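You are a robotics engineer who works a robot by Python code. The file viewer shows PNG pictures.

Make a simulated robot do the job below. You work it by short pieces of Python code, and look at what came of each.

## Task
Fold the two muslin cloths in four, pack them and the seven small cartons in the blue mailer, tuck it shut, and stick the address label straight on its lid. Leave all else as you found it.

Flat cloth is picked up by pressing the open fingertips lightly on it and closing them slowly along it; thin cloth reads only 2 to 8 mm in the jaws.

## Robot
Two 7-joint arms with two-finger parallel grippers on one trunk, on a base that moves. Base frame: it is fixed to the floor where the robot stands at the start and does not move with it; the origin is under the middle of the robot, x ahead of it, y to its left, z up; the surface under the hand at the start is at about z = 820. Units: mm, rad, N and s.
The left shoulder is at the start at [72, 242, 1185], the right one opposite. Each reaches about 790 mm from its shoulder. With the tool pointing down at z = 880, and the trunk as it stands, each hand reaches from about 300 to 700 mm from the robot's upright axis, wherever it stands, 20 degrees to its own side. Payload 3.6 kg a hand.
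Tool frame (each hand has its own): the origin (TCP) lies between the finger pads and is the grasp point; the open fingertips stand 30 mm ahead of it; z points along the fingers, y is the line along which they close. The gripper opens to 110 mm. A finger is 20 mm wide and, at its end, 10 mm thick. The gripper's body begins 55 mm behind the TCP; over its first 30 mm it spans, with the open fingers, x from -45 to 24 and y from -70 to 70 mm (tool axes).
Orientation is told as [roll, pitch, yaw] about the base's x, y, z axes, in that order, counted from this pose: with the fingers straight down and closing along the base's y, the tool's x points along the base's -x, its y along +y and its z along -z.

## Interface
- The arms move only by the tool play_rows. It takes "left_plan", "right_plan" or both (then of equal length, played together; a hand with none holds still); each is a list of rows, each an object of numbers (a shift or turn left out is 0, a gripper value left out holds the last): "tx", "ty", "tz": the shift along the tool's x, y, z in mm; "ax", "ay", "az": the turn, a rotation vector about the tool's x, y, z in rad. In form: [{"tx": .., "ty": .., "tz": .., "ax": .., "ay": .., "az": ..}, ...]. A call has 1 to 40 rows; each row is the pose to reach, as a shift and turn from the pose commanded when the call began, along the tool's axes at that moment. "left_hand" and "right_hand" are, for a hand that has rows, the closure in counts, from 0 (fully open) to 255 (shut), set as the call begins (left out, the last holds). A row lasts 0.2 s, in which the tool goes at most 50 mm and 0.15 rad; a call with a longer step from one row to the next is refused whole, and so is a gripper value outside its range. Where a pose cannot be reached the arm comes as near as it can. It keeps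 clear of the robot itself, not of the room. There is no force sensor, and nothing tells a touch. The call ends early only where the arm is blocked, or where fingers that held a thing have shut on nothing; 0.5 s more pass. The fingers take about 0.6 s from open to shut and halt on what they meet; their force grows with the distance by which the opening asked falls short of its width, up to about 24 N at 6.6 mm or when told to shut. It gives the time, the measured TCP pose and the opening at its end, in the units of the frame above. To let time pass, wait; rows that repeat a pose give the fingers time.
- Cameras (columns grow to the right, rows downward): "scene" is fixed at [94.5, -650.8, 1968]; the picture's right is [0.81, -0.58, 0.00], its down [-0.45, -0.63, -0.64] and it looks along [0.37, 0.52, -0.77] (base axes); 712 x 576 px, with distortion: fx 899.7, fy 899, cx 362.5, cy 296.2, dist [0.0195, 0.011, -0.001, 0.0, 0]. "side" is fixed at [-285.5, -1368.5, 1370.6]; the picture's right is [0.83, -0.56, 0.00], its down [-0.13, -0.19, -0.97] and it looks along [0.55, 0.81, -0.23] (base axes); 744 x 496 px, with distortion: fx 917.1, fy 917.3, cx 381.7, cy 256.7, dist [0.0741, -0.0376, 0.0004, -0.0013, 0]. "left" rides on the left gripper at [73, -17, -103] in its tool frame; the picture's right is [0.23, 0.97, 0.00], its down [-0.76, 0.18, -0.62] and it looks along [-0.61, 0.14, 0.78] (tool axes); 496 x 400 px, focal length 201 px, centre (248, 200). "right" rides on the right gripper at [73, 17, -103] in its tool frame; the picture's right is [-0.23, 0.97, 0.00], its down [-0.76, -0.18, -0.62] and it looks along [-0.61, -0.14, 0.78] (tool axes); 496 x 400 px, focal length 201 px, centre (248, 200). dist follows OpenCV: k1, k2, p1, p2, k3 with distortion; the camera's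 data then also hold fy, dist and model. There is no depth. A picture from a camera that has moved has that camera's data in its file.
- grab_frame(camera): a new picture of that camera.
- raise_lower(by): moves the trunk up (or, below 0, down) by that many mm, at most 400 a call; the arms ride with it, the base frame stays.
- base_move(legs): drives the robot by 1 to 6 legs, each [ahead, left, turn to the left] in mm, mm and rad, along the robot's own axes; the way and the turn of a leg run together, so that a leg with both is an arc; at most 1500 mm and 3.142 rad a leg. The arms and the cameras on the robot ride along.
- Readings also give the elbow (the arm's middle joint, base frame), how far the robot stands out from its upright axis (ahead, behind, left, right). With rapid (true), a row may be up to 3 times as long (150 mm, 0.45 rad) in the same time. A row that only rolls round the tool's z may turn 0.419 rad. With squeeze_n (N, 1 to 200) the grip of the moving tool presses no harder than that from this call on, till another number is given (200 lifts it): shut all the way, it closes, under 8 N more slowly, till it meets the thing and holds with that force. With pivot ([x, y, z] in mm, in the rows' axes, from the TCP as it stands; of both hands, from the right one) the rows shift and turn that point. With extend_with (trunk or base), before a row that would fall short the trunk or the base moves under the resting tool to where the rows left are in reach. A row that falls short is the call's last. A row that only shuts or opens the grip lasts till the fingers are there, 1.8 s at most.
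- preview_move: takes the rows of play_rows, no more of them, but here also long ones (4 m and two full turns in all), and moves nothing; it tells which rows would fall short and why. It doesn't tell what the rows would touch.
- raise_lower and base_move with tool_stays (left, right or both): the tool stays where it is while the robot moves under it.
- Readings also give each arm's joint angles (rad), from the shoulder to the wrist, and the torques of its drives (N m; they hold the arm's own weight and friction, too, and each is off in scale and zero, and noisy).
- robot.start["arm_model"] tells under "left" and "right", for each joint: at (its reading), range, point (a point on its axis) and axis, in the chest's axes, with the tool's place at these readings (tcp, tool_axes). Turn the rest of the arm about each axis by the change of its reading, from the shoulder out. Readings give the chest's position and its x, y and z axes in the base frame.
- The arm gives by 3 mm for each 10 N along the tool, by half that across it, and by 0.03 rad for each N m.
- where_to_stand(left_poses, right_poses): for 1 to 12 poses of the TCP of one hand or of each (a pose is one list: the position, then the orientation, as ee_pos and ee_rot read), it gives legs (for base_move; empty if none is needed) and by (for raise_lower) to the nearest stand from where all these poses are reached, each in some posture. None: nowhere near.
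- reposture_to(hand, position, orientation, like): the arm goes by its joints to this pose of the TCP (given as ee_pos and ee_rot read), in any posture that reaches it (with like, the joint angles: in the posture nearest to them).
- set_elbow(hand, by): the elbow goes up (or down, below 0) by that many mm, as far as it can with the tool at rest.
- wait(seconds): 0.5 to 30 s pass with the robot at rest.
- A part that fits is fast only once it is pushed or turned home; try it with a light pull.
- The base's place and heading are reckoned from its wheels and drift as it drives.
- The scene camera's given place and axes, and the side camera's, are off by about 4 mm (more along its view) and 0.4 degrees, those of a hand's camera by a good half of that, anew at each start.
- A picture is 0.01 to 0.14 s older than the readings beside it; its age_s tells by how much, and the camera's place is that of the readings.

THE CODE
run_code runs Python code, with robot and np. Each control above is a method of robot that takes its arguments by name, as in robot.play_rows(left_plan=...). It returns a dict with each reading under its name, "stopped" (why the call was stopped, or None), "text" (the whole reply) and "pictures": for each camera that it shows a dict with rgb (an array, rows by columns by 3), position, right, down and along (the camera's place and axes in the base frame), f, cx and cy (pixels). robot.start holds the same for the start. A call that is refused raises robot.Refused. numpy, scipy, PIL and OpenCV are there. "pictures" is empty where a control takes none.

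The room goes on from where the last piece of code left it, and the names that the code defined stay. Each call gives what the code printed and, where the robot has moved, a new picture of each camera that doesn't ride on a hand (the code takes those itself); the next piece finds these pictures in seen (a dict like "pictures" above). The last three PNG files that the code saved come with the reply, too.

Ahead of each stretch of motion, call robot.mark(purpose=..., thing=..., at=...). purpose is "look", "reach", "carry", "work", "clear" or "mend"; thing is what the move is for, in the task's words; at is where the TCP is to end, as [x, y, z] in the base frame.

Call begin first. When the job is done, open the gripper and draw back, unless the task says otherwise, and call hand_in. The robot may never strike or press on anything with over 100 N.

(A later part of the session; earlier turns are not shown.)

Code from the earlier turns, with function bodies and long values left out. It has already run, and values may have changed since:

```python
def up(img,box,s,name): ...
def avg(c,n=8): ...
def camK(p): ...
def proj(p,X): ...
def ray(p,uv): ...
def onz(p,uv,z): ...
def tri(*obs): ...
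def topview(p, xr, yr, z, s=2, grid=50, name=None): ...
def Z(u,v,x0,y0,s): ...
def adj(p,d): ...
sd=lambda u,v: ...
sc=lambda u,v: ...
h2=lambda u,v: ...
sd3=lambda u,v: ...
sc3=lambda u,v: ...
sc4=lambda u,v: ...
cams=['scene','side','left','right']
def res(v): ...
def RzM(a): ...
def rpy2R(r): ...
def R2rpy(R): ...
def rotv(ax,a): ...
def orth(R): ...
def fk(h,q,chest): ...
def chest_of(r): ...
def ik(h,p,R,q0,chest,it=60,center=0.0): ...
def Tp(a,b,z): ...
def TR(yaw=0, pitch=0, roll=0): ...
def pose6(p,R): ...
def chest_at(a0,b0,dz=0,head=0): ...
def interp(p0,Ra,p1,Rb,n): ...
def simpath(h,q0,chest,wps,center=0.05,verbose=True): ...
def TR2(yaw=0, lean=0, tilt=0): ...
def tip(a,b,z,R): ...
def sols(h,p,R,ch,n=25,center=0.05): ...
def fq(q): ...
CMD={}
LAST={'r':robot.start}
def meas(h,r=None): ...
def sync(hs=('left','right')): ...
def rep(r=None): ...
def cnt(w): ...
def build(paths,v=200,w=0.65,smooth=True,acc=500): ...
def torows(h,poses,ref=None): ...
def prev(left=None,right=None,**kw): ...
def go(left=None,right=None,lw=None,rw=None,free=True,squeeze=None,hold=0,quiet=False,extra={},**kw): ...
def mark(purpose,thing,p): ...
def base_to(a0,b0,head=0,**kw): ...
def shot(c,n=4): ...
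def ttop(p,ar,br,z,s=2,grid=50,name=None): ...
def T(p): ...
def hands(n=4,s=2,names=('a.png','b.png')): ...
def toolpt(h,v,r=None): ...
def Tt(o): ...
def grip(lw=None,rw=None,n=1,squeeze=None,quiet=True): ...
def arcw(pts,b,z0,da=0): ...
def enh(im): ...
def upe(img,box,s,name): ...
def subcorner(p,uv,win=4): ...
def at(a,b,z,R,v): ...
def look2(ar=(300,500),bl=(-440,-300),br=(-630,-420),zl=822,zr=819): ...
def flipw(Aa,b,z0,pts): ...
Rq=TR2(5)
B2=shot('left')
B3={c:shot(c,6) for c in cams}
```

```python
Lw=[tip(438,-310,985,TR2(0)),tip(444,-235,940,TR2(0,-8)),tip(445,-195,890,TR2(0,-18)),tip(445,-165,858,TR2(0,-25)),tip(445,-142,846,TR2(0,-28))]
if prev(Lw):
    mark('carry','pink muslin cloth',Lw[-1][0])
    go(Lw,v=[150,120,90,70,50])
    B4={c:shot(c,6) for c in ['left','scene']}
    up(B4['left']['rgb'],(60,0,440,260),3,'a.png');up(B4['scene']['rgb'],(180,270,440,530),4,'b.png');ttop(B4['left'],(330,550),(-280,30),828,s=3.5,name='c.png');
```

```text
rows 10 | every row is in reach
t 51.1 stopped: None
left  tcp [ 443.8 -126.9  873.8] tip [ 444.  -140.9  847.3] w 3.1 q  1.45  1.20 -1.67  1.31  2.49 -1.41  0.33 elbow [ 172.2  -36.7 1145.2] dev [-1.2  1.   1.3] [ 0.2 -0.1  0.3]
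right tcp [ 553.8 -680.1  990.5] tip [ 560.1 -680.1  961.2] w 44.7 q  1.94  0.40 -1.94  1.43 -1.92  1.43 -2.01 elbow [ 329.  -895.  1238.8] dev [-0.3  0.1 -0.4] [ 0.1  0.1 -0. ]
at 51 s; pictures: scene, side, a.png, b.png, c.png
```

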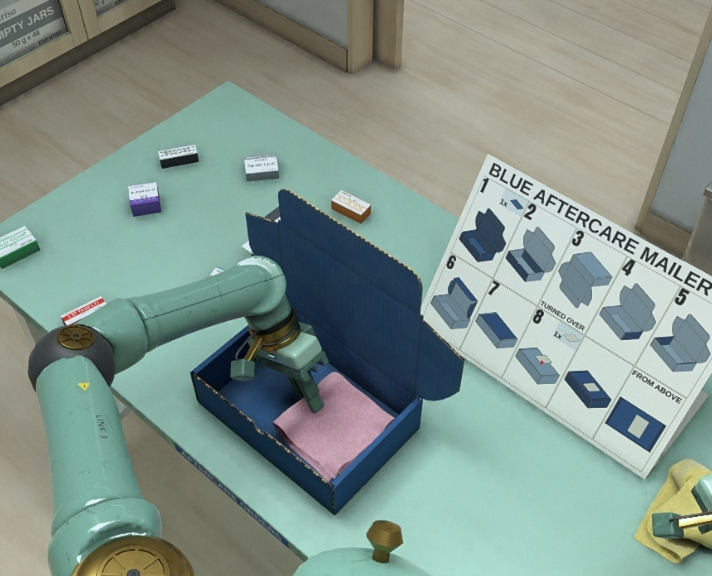

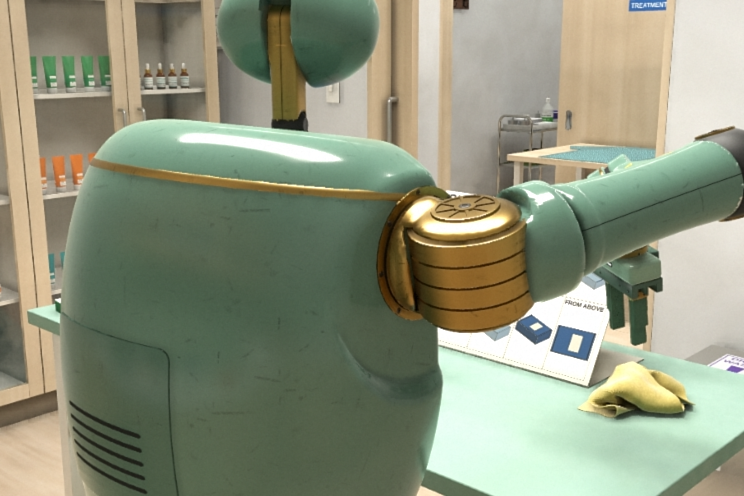

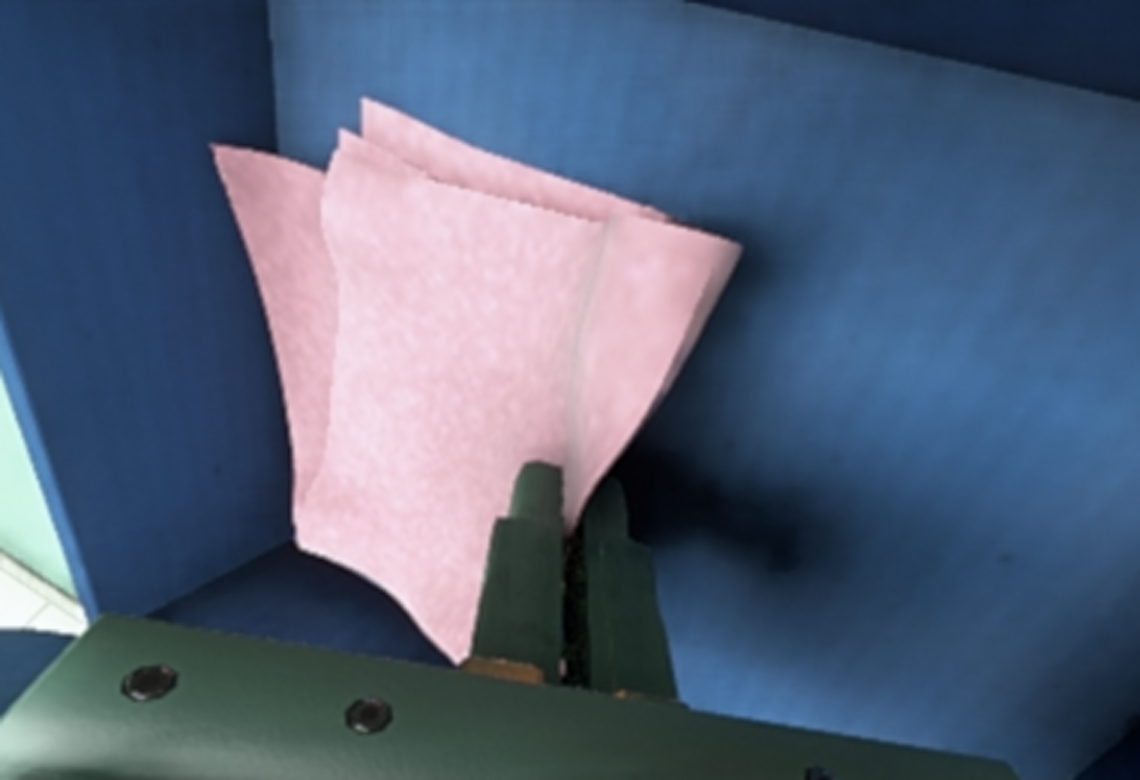

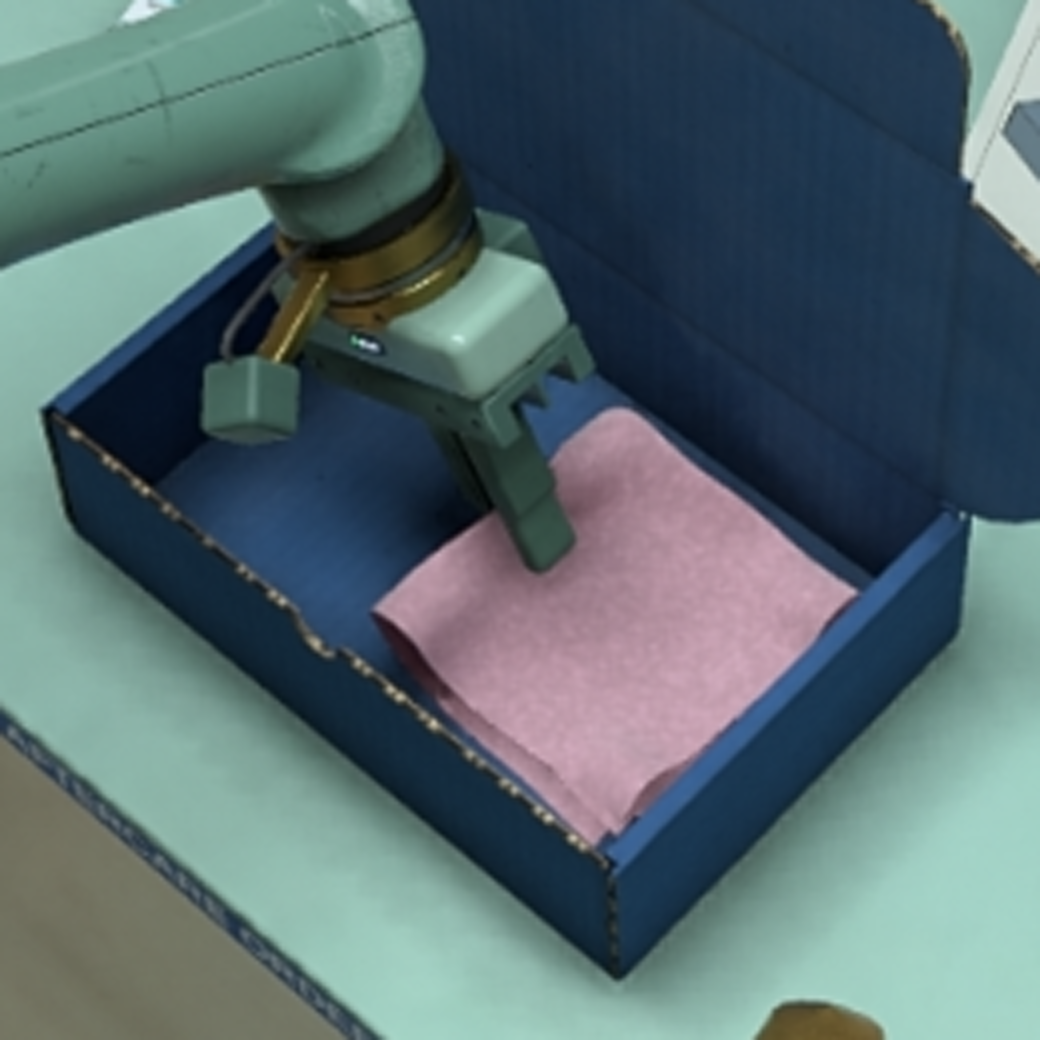

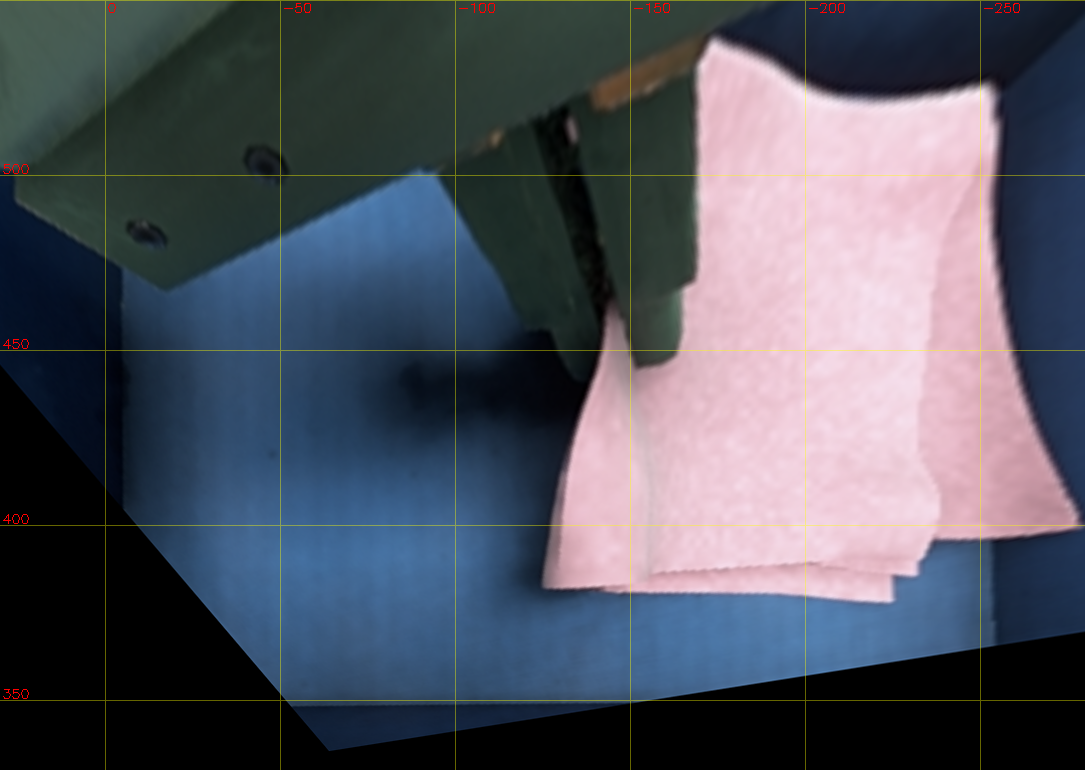

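```python
B4={c:shot(c,12) for c in ['left','scene']}
upe(B4['left']['rgb'],(115,20,325,230),5.5,'a.png');upe(B4['scene']['rgb'],(265,365,405,495),8,'b.png');upe(B3['scene']['rgb'],(390,450,510,570),8,'c.png');
```

```text
at 51 s; pictures: a.png, b.png, c.png
```

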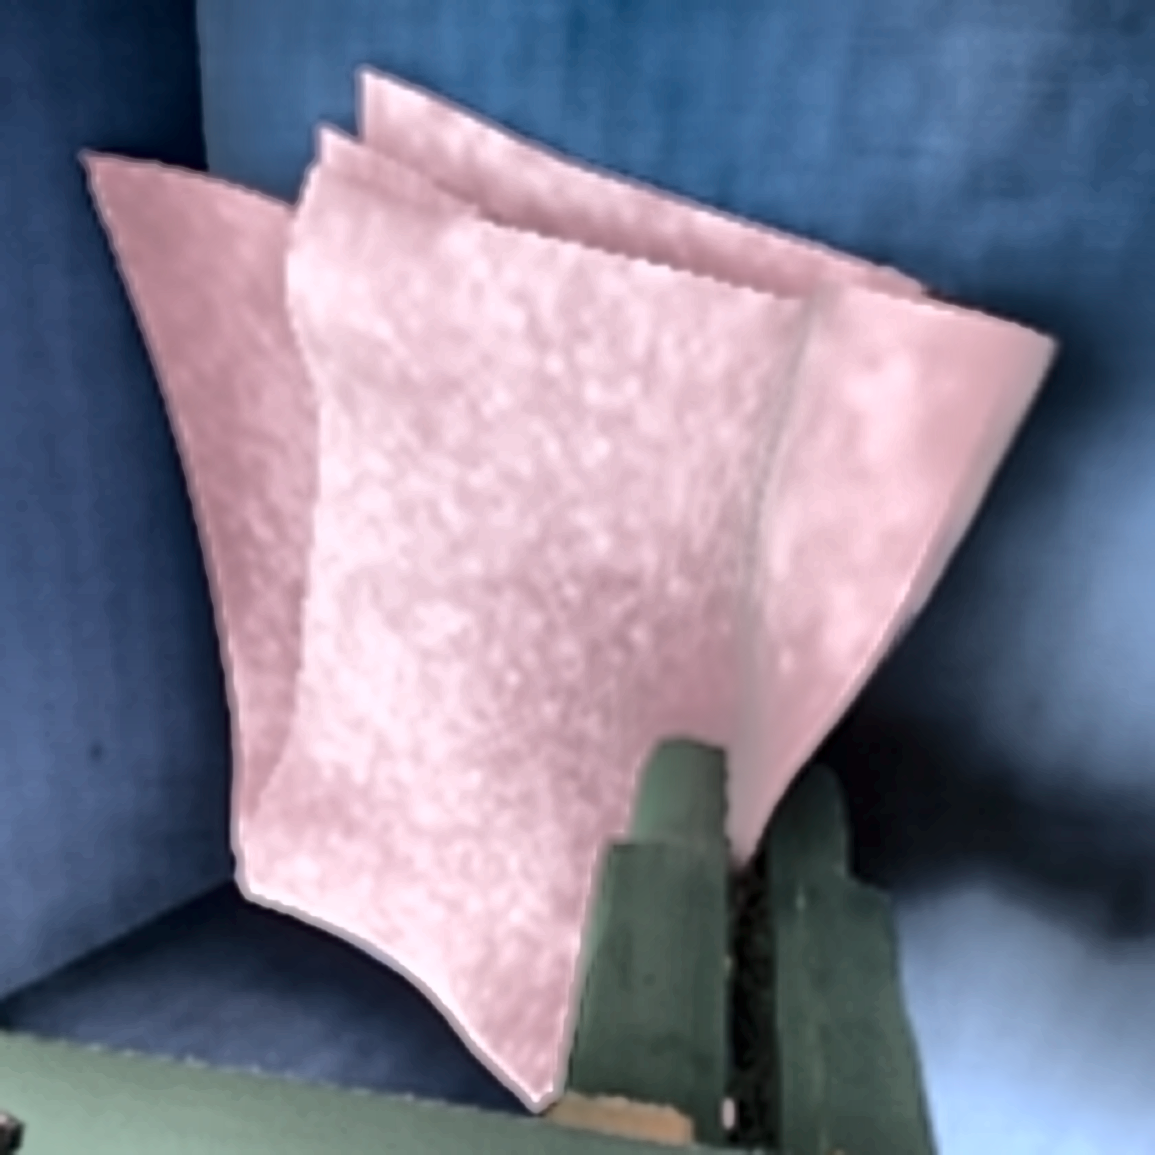

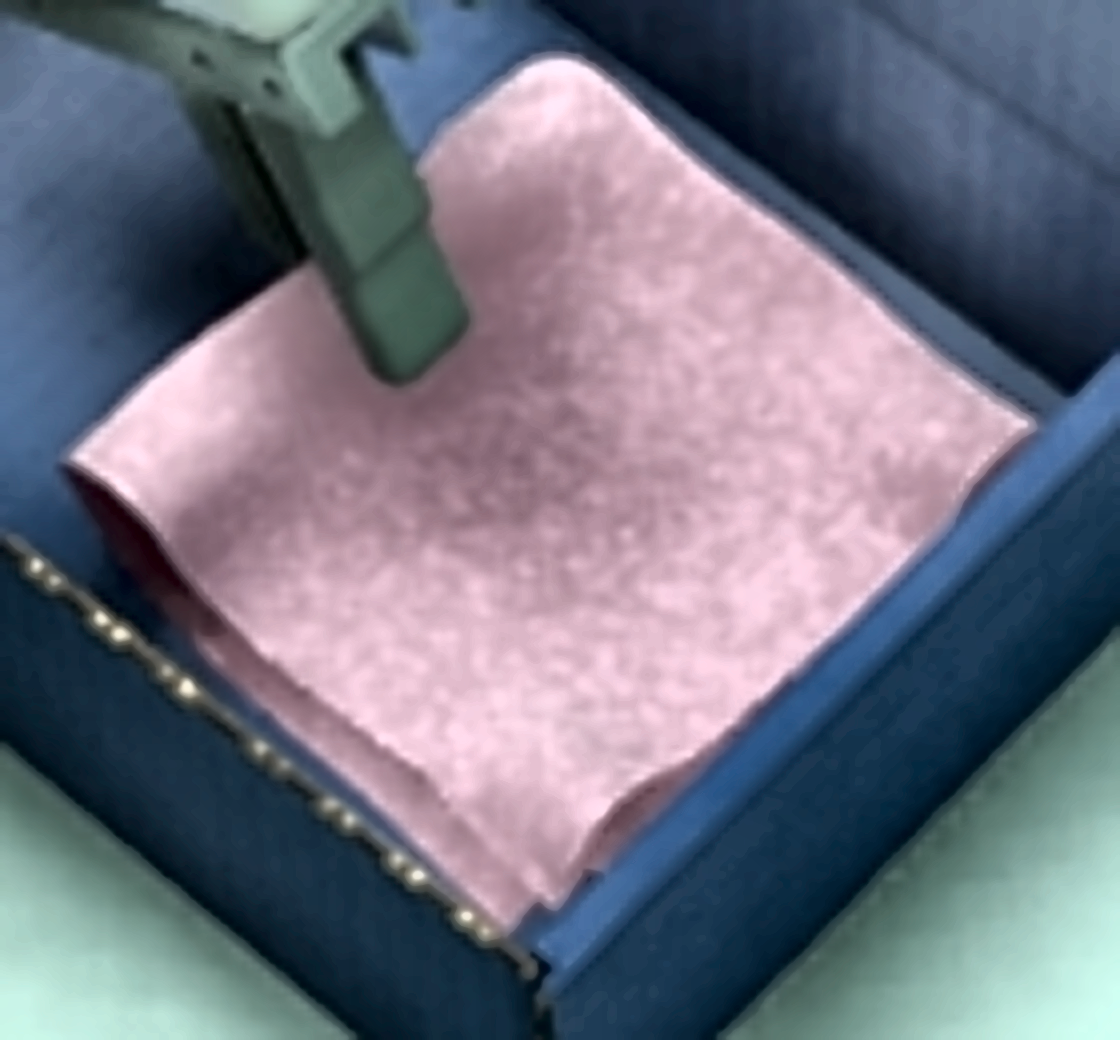

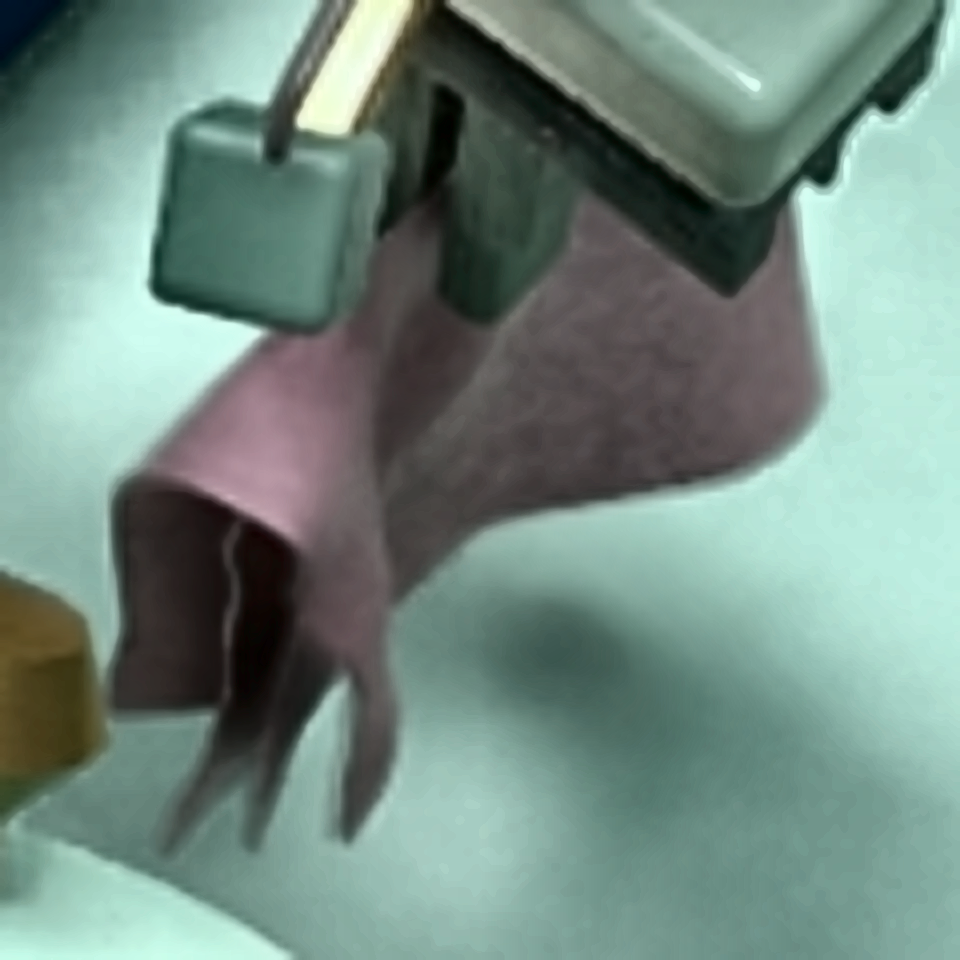

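```python
go([tip(445,-117,839,TR2(0,-30))],v=50)
B5={c:shot(c,8) for c in ['left','scene']}
upe(B5['left']['rgb'],(100,20,330,240),5,'a.png');upe(B5['scene']['rgb'],(255,355,405,495),7,'b.png');ttop(B5['left'],(330,550),(-280,30),826,s=3.5,name='c.png');
```

```text
t 52.1 stopped: None
left  tcp [ 444.7 -102.8  864.6] tip [ 444.6 -117.7  838.6] w 3.1 q  1.40  1.17 -1.64  1.16  2.59 -1.48  0.22 elbow [ 177.4  -40.8 1137.2] dev [-0.3 -0.8 -0.4] [ 0.1  0.1 -0.3]
right tcp [ 553.9 -679.9  990.4] tip [ 560.2 -679.9  961.1] w 44.7 q  1.94  0.40 -1.94  1.43 -1.92  1.43 -2.01 elbow [ 330.1 -895.2 1239.2] dev [-0.1  0.2 -0.5] [ 0.1  0.1 -0. ]
at 52 s; pictures: scene, side, a.png, b.png, c.png
```

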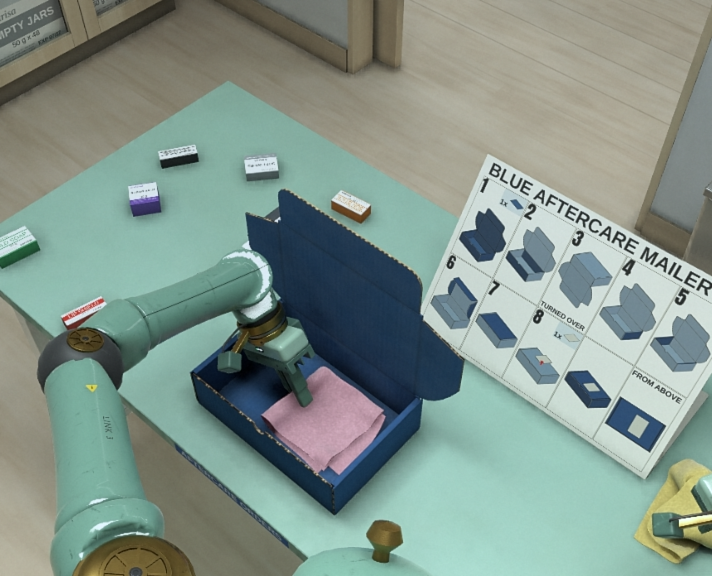

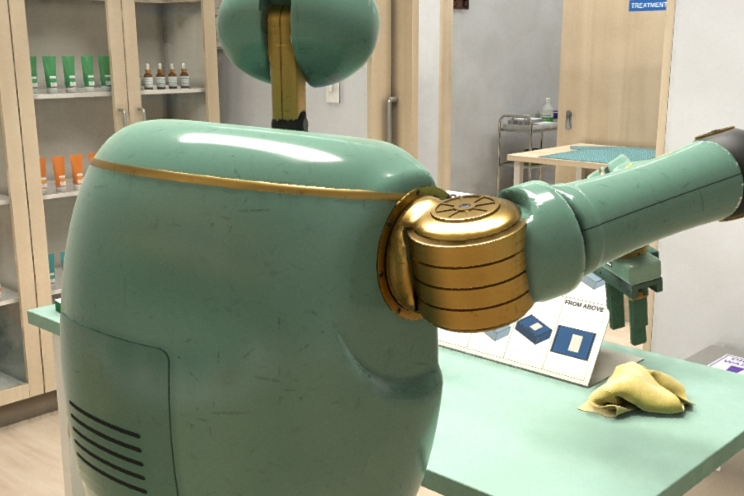

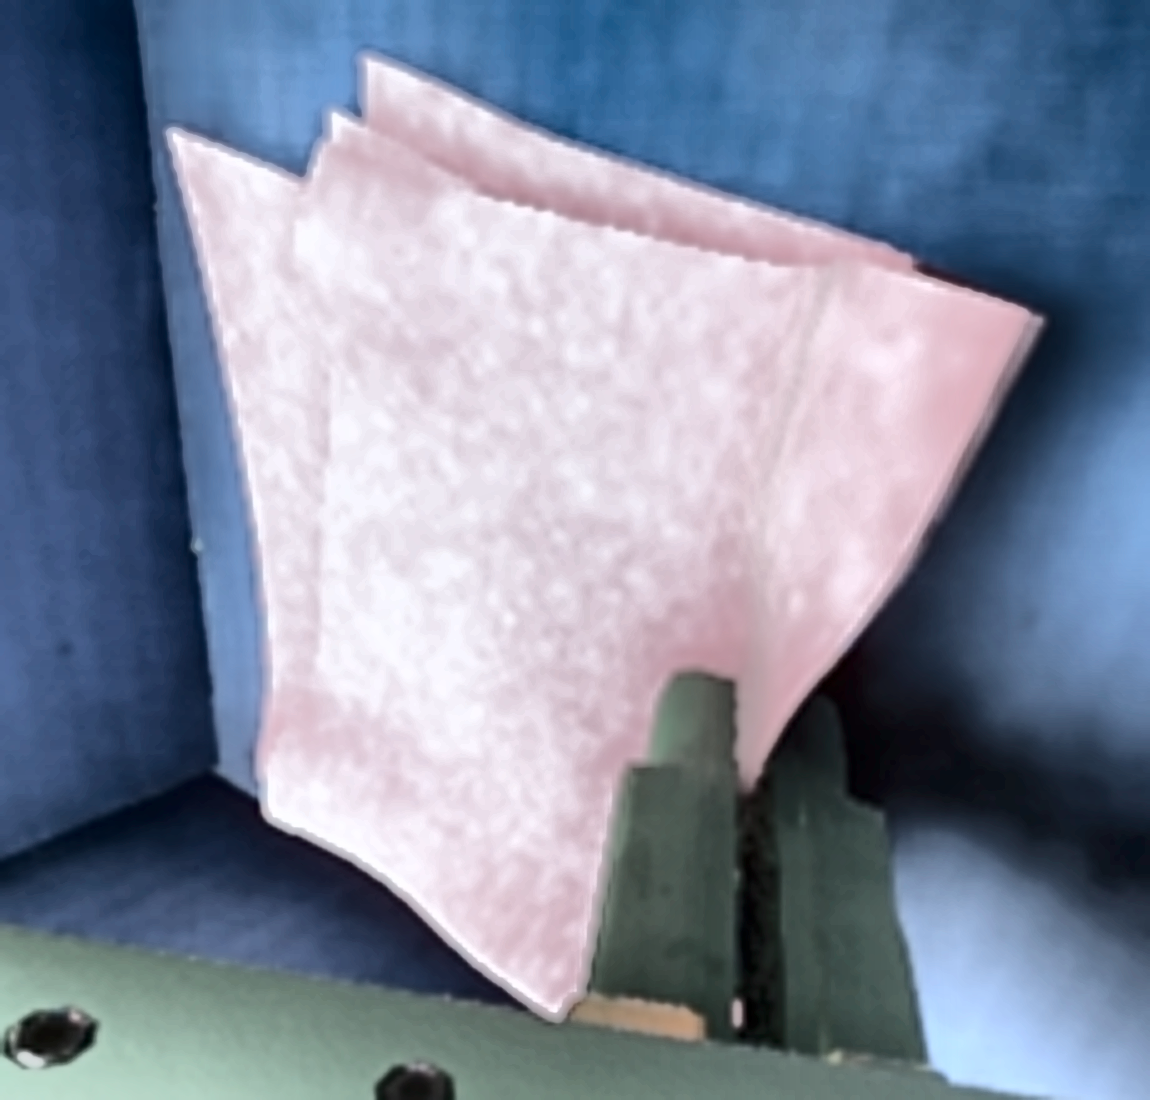

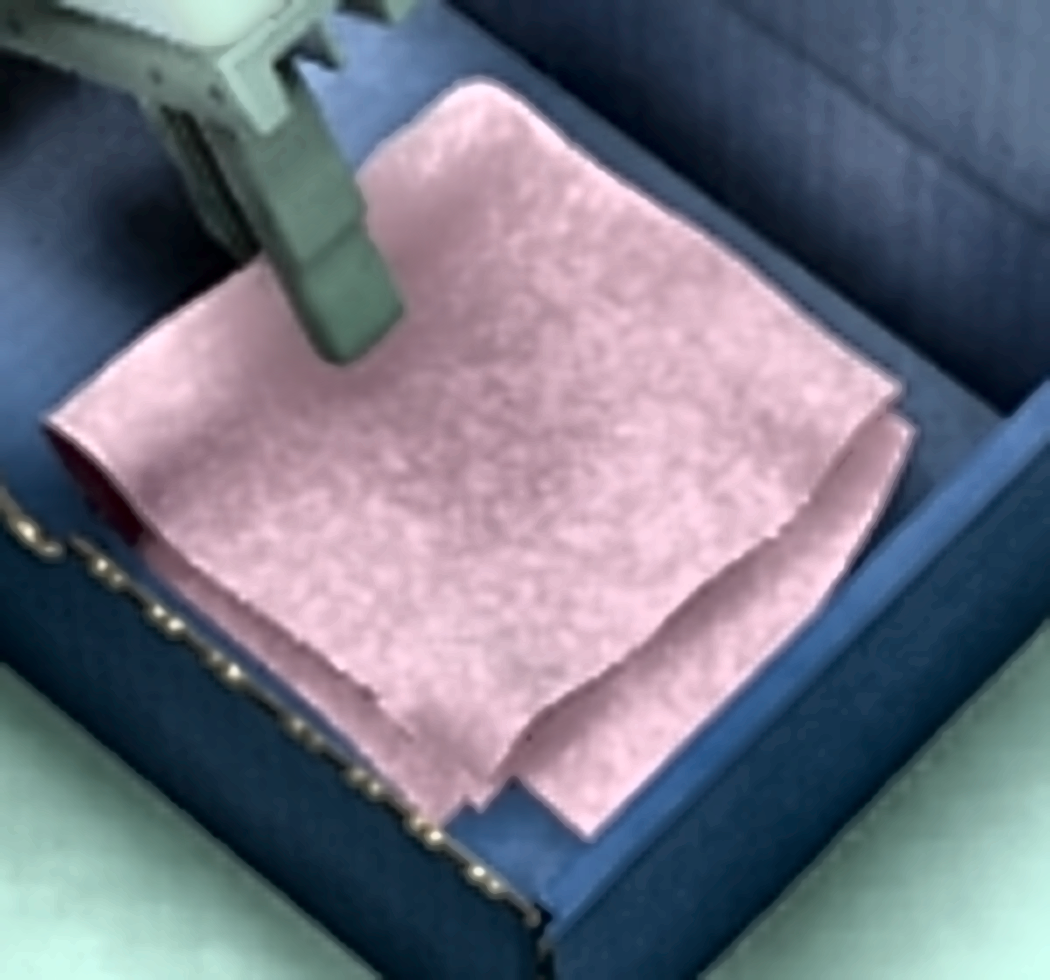

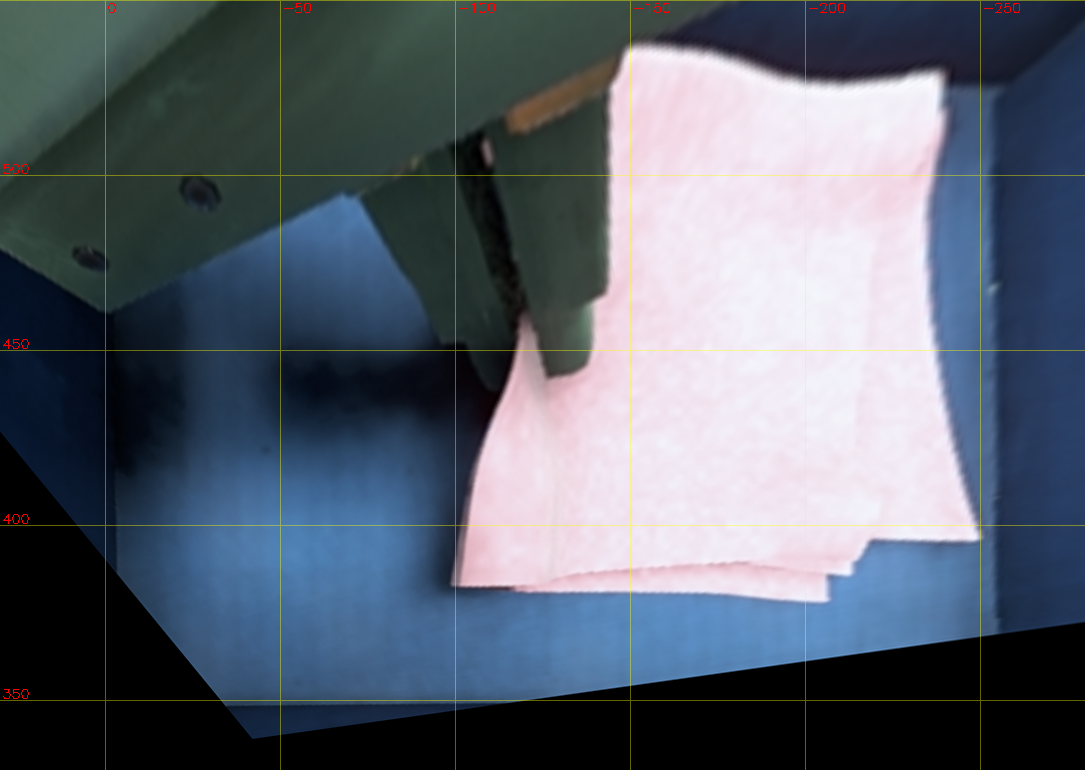

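```python
mark('clear','pink muslin cloth',tip(440,-85,900,TR2(0,-20))[0])
grip(lw=30)
go([tip(445,-100,856,TR2(0,-30)),tip(438,-90,905,TR2(0,-18))],v=[70,120])
B6={c:shot(c,8) for c in ['left','scene']}
upe(B6['left']['rgb'],(100,20,330,240),5,'a.png');upe(B6['scene']['rgb'],(245,345,405,495),7,'b.png');ttop(B6['left'],(330,550),(-280,30),826,s=3.5,name='c.png');
```

```text
t 52.7 w 30.1 44.7 None
t 54.1 stopped: None
left  tcp [438.1 -80.4 933.1] tip [438.2 -89.7 904.6] w 30.1 q  1.65  1.28 -1.71  1.37  2.39 -1.61  0.50 elbow [ 153.3  -25.  1173. ] dev [ 0.1  0.3 -0.4] [ 0.  -0.1  0.2]
right tcp [ 553.9 -680.1  990.2] tip [ 560.2 -680.1  960.9] w 44.7 q  1.94  0.40 -1.94  1.43 -1.92  1.43 -2.01 elbow [ 330.1 -895.2 1239.2] dev [-0.2  0.  -0.7] [ 0.1  0.1 -0. ]
at 54 s; pictures: scene, side, a.png, b.png, c.png
```

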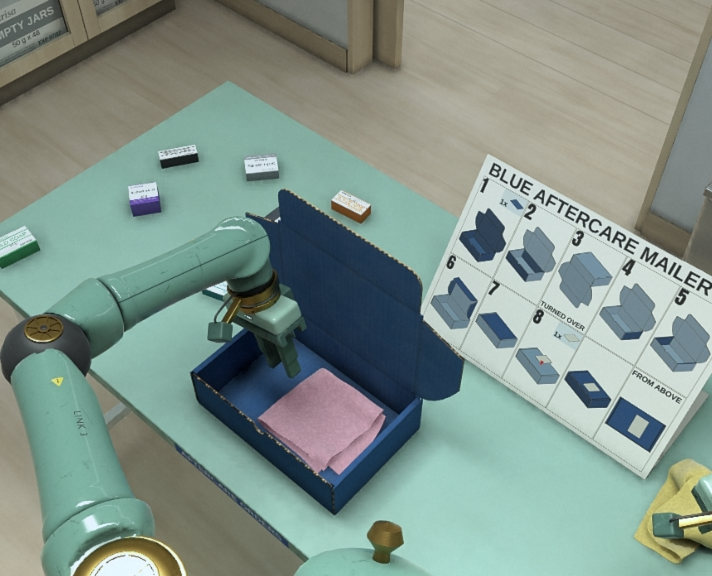

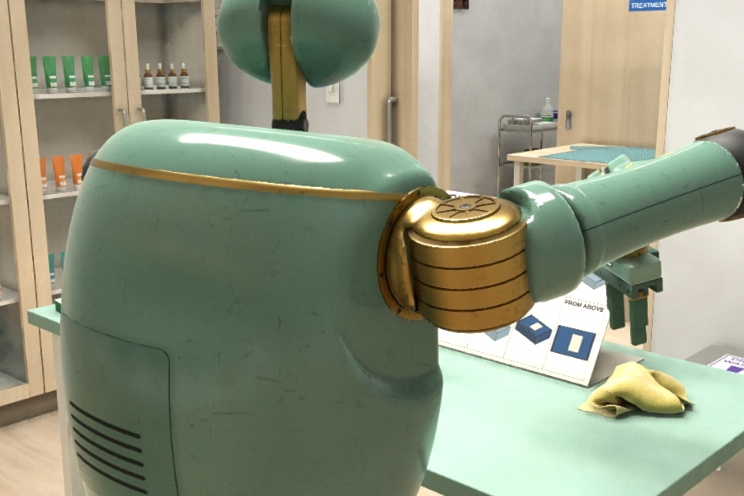

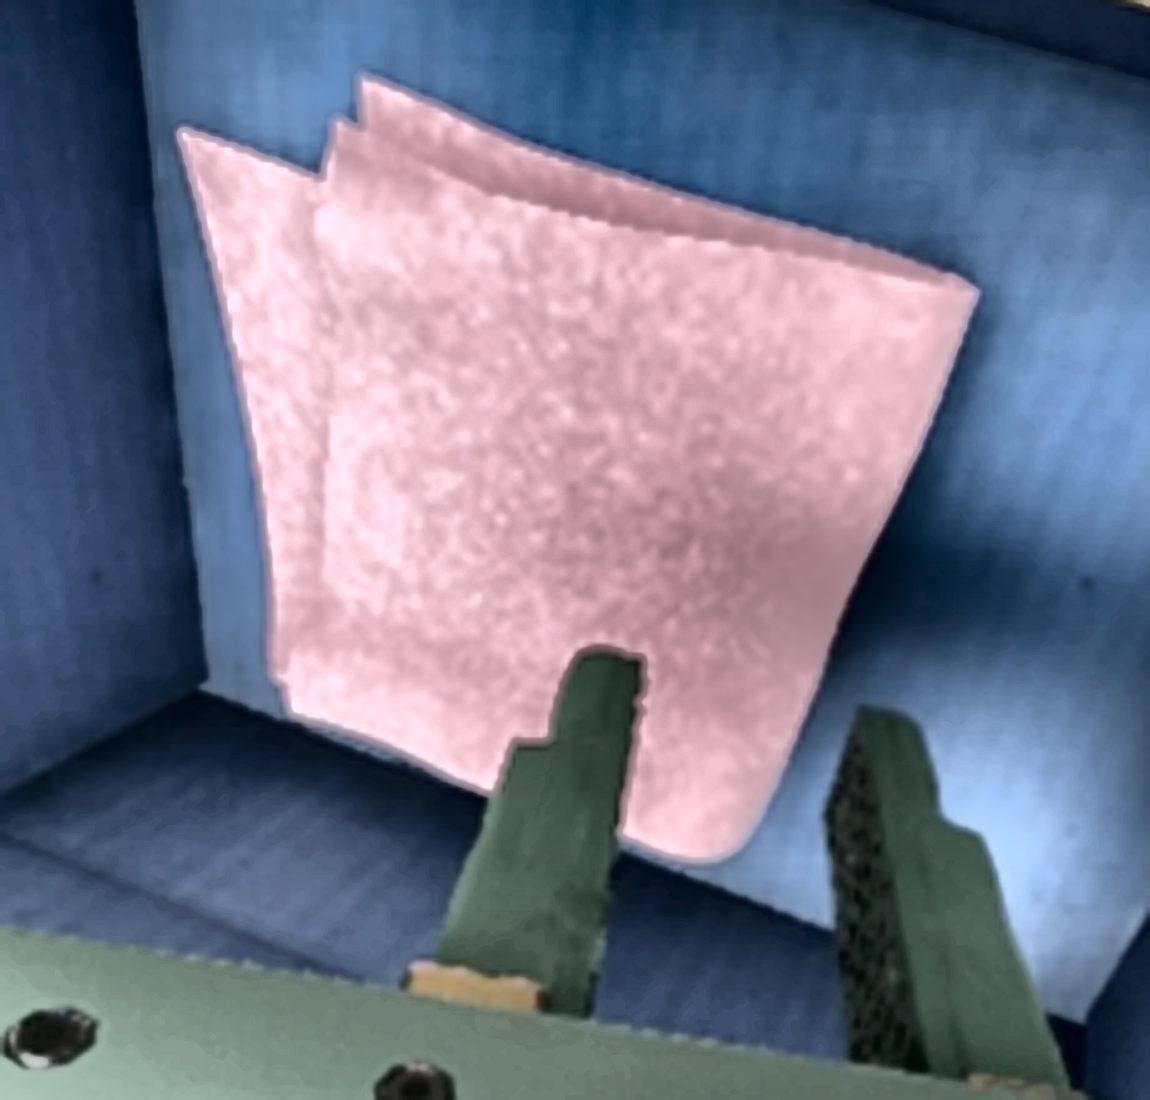

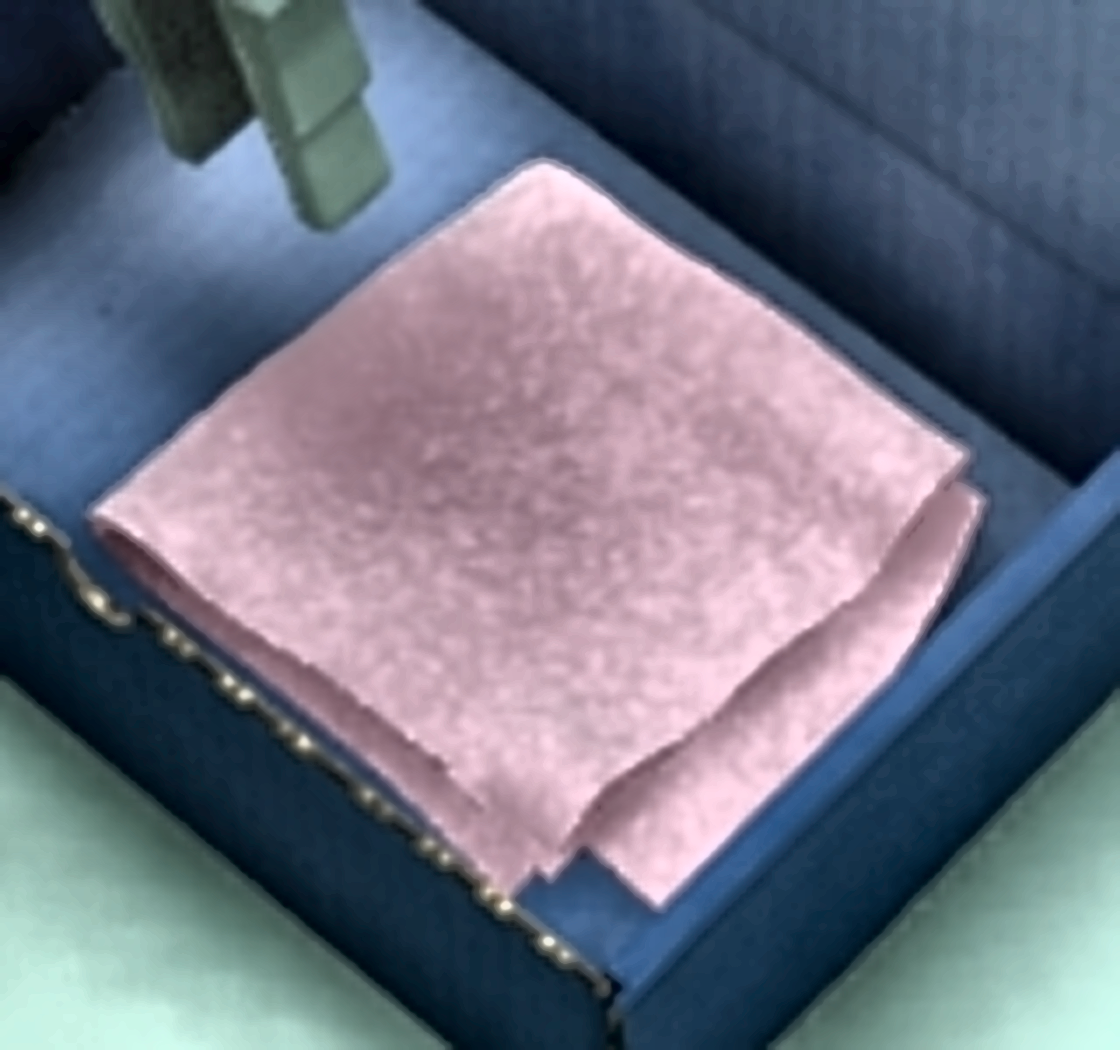

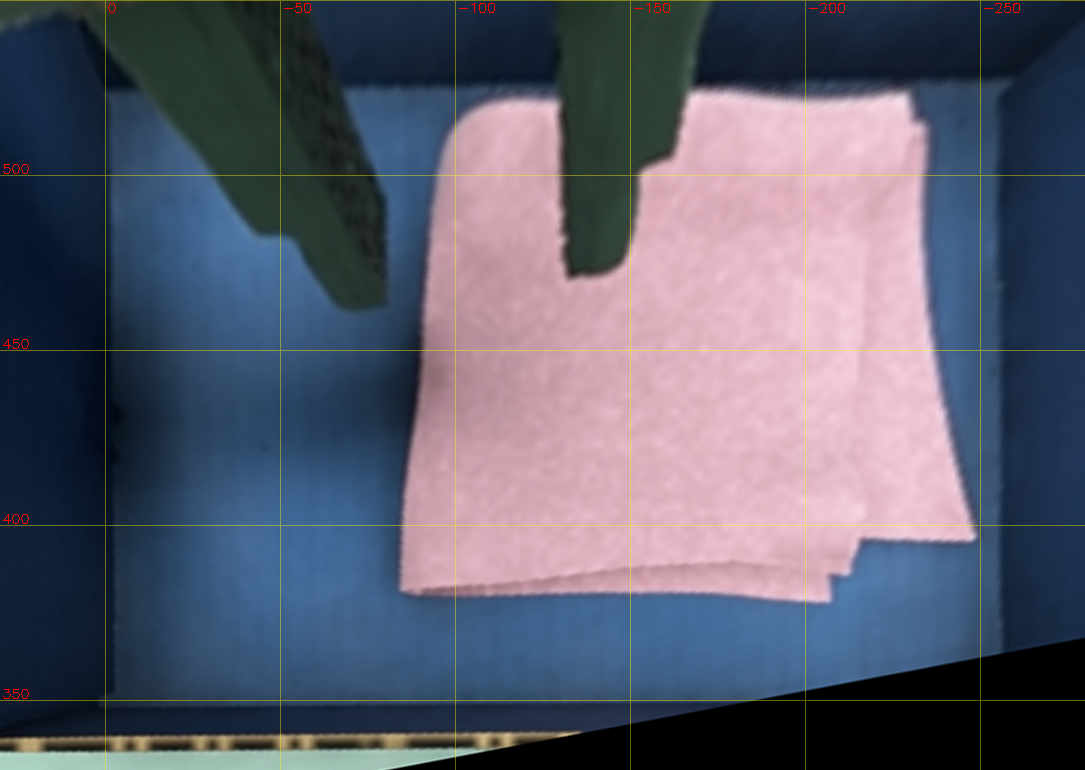

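```python
def onplane(p,uv,P0_,n):
    C,v=ray(p,uv); return C+v*((P0_-C)@n)/(v@n)
p,R=meas('left')
L=B6['left']; zl=lambda u,v:Z(u,v,100,20,5)
for nm,uv in [('tip in',(860,705)),('tip out',(915,720)),('step in',(942,820)),('step out',(980,838)),('base',(1055,1060))]:
    X=onplane(L,zl(*uv),p+10*R[:,0],R[:,0]); v=R.T@(X-p); print(nm,v,'thick',v[1]-15)
for nm,uv,z in [('third',(180,130),822),('second',(335,120),825),('bottom',(362,72),821.5),('wall',(150,150),820),('wall',(205,688),820),('sliver in',(640,235),833),('sliver in2',(490,195),828),('sliver out',(640,180),821.5)]:
    print(nm,T(onz(L,zl(*uv),z)))
Sx=B6['scene']; zs=lambda u,v:Z(u,v,245,345,7)
print('third',Tt(tri((L,zl(180,130)),(Sx,zs(658,910)))),'spine near',Tt(tri((L,zl(980,292)),(Sx,zs(88,517)))),'far corner',Tt(tri((L,zl(290,712)),(Sx,zs(972,455)))))
```

```text
tip in [10.  15.6 29.4] thick 0.598961919115764
tip out [10.  23.9 28.4] thick 8.881186394784287
step in [10.  23.7  2.2] thick 8.724101644051615
step out [10.  28.3 -0.2] thick 13.312546852093195
base [ 10.   28.6 -37.2] thick 13.637228643991321
third [ 396.6 -251.6  822. ]
second [ 386.3 -213.2  825. ]
bottom [ 377.9 -209.6  821.5]
wall [ 402.2 -261.4  820. ]
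wall [ 530.8 -262.1  820. ]
sliver in [ 388.1 -145.   833. ]
sliver in2 [ 390.  -177.8  828. ]
sliver out [ 381.  -151.1  821.5]
third (array([ 390.8, -235.3,  839. ]), array([3.4, 3.4])) spine near (array([379.7, -82.5, 832.5]), array([1.3, 1.3])) far corner (array([ 508. , -214.6,  844.3]), array([1.1, 1.1]))
at 54 s; pictures: none, as the robot has not moved
```

```python
Rq=TR2(19)
Lw=[tip(400,-180,905,TR2(15,-3)),tip(394.2,-194,860,Rq),tip(394.2,-194,835,Rq)]
if prev(Lw):
    mark('mend','pink muslin cloth',tip(394.2,-194,822,Rq)[0])
    go(Lw,lw=91,v=[160,100,60])
    B7={c:shot(c,6) for c in ['left','scene']}
    up(B7['left']['rgb'],(100,60,400,260),4,'a.png');up(B7['scene']['rgb'],(245,345,425,515),6,'b.png');ttop(B7['left'],(330,500),(-290,-70),823,s=5,name='c.png');
```

```text
rows 7 | every row is in reach
t 56.3 stopped: None
left  tcp [ 394.1 -193.7  865.6] tip [ 394.1 -193.9  835.6] w 91.3 q  1.57  1.20 -1.82  1.89  1.81 -1.45  1.48 elbow [ 173.6  -34.9 1157.9] dev [-0.1  0.3  0.6] [-0.3  0.   0. ]
right tcp [ 553.9 -680.1  990.4] tip [ 560.2 -680.1  961.1] w 44.7 q  1.94  0.40 -1.94  1.43 -1.92  1.43 -2.01 elbow [ 330.1 -895.2 1239.2] dev [-0.2  0.  -0.5] [ 0.1  0.1 -0. ]
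at 56 s; pictures: scene, side, a.png, b.png, c.png
```

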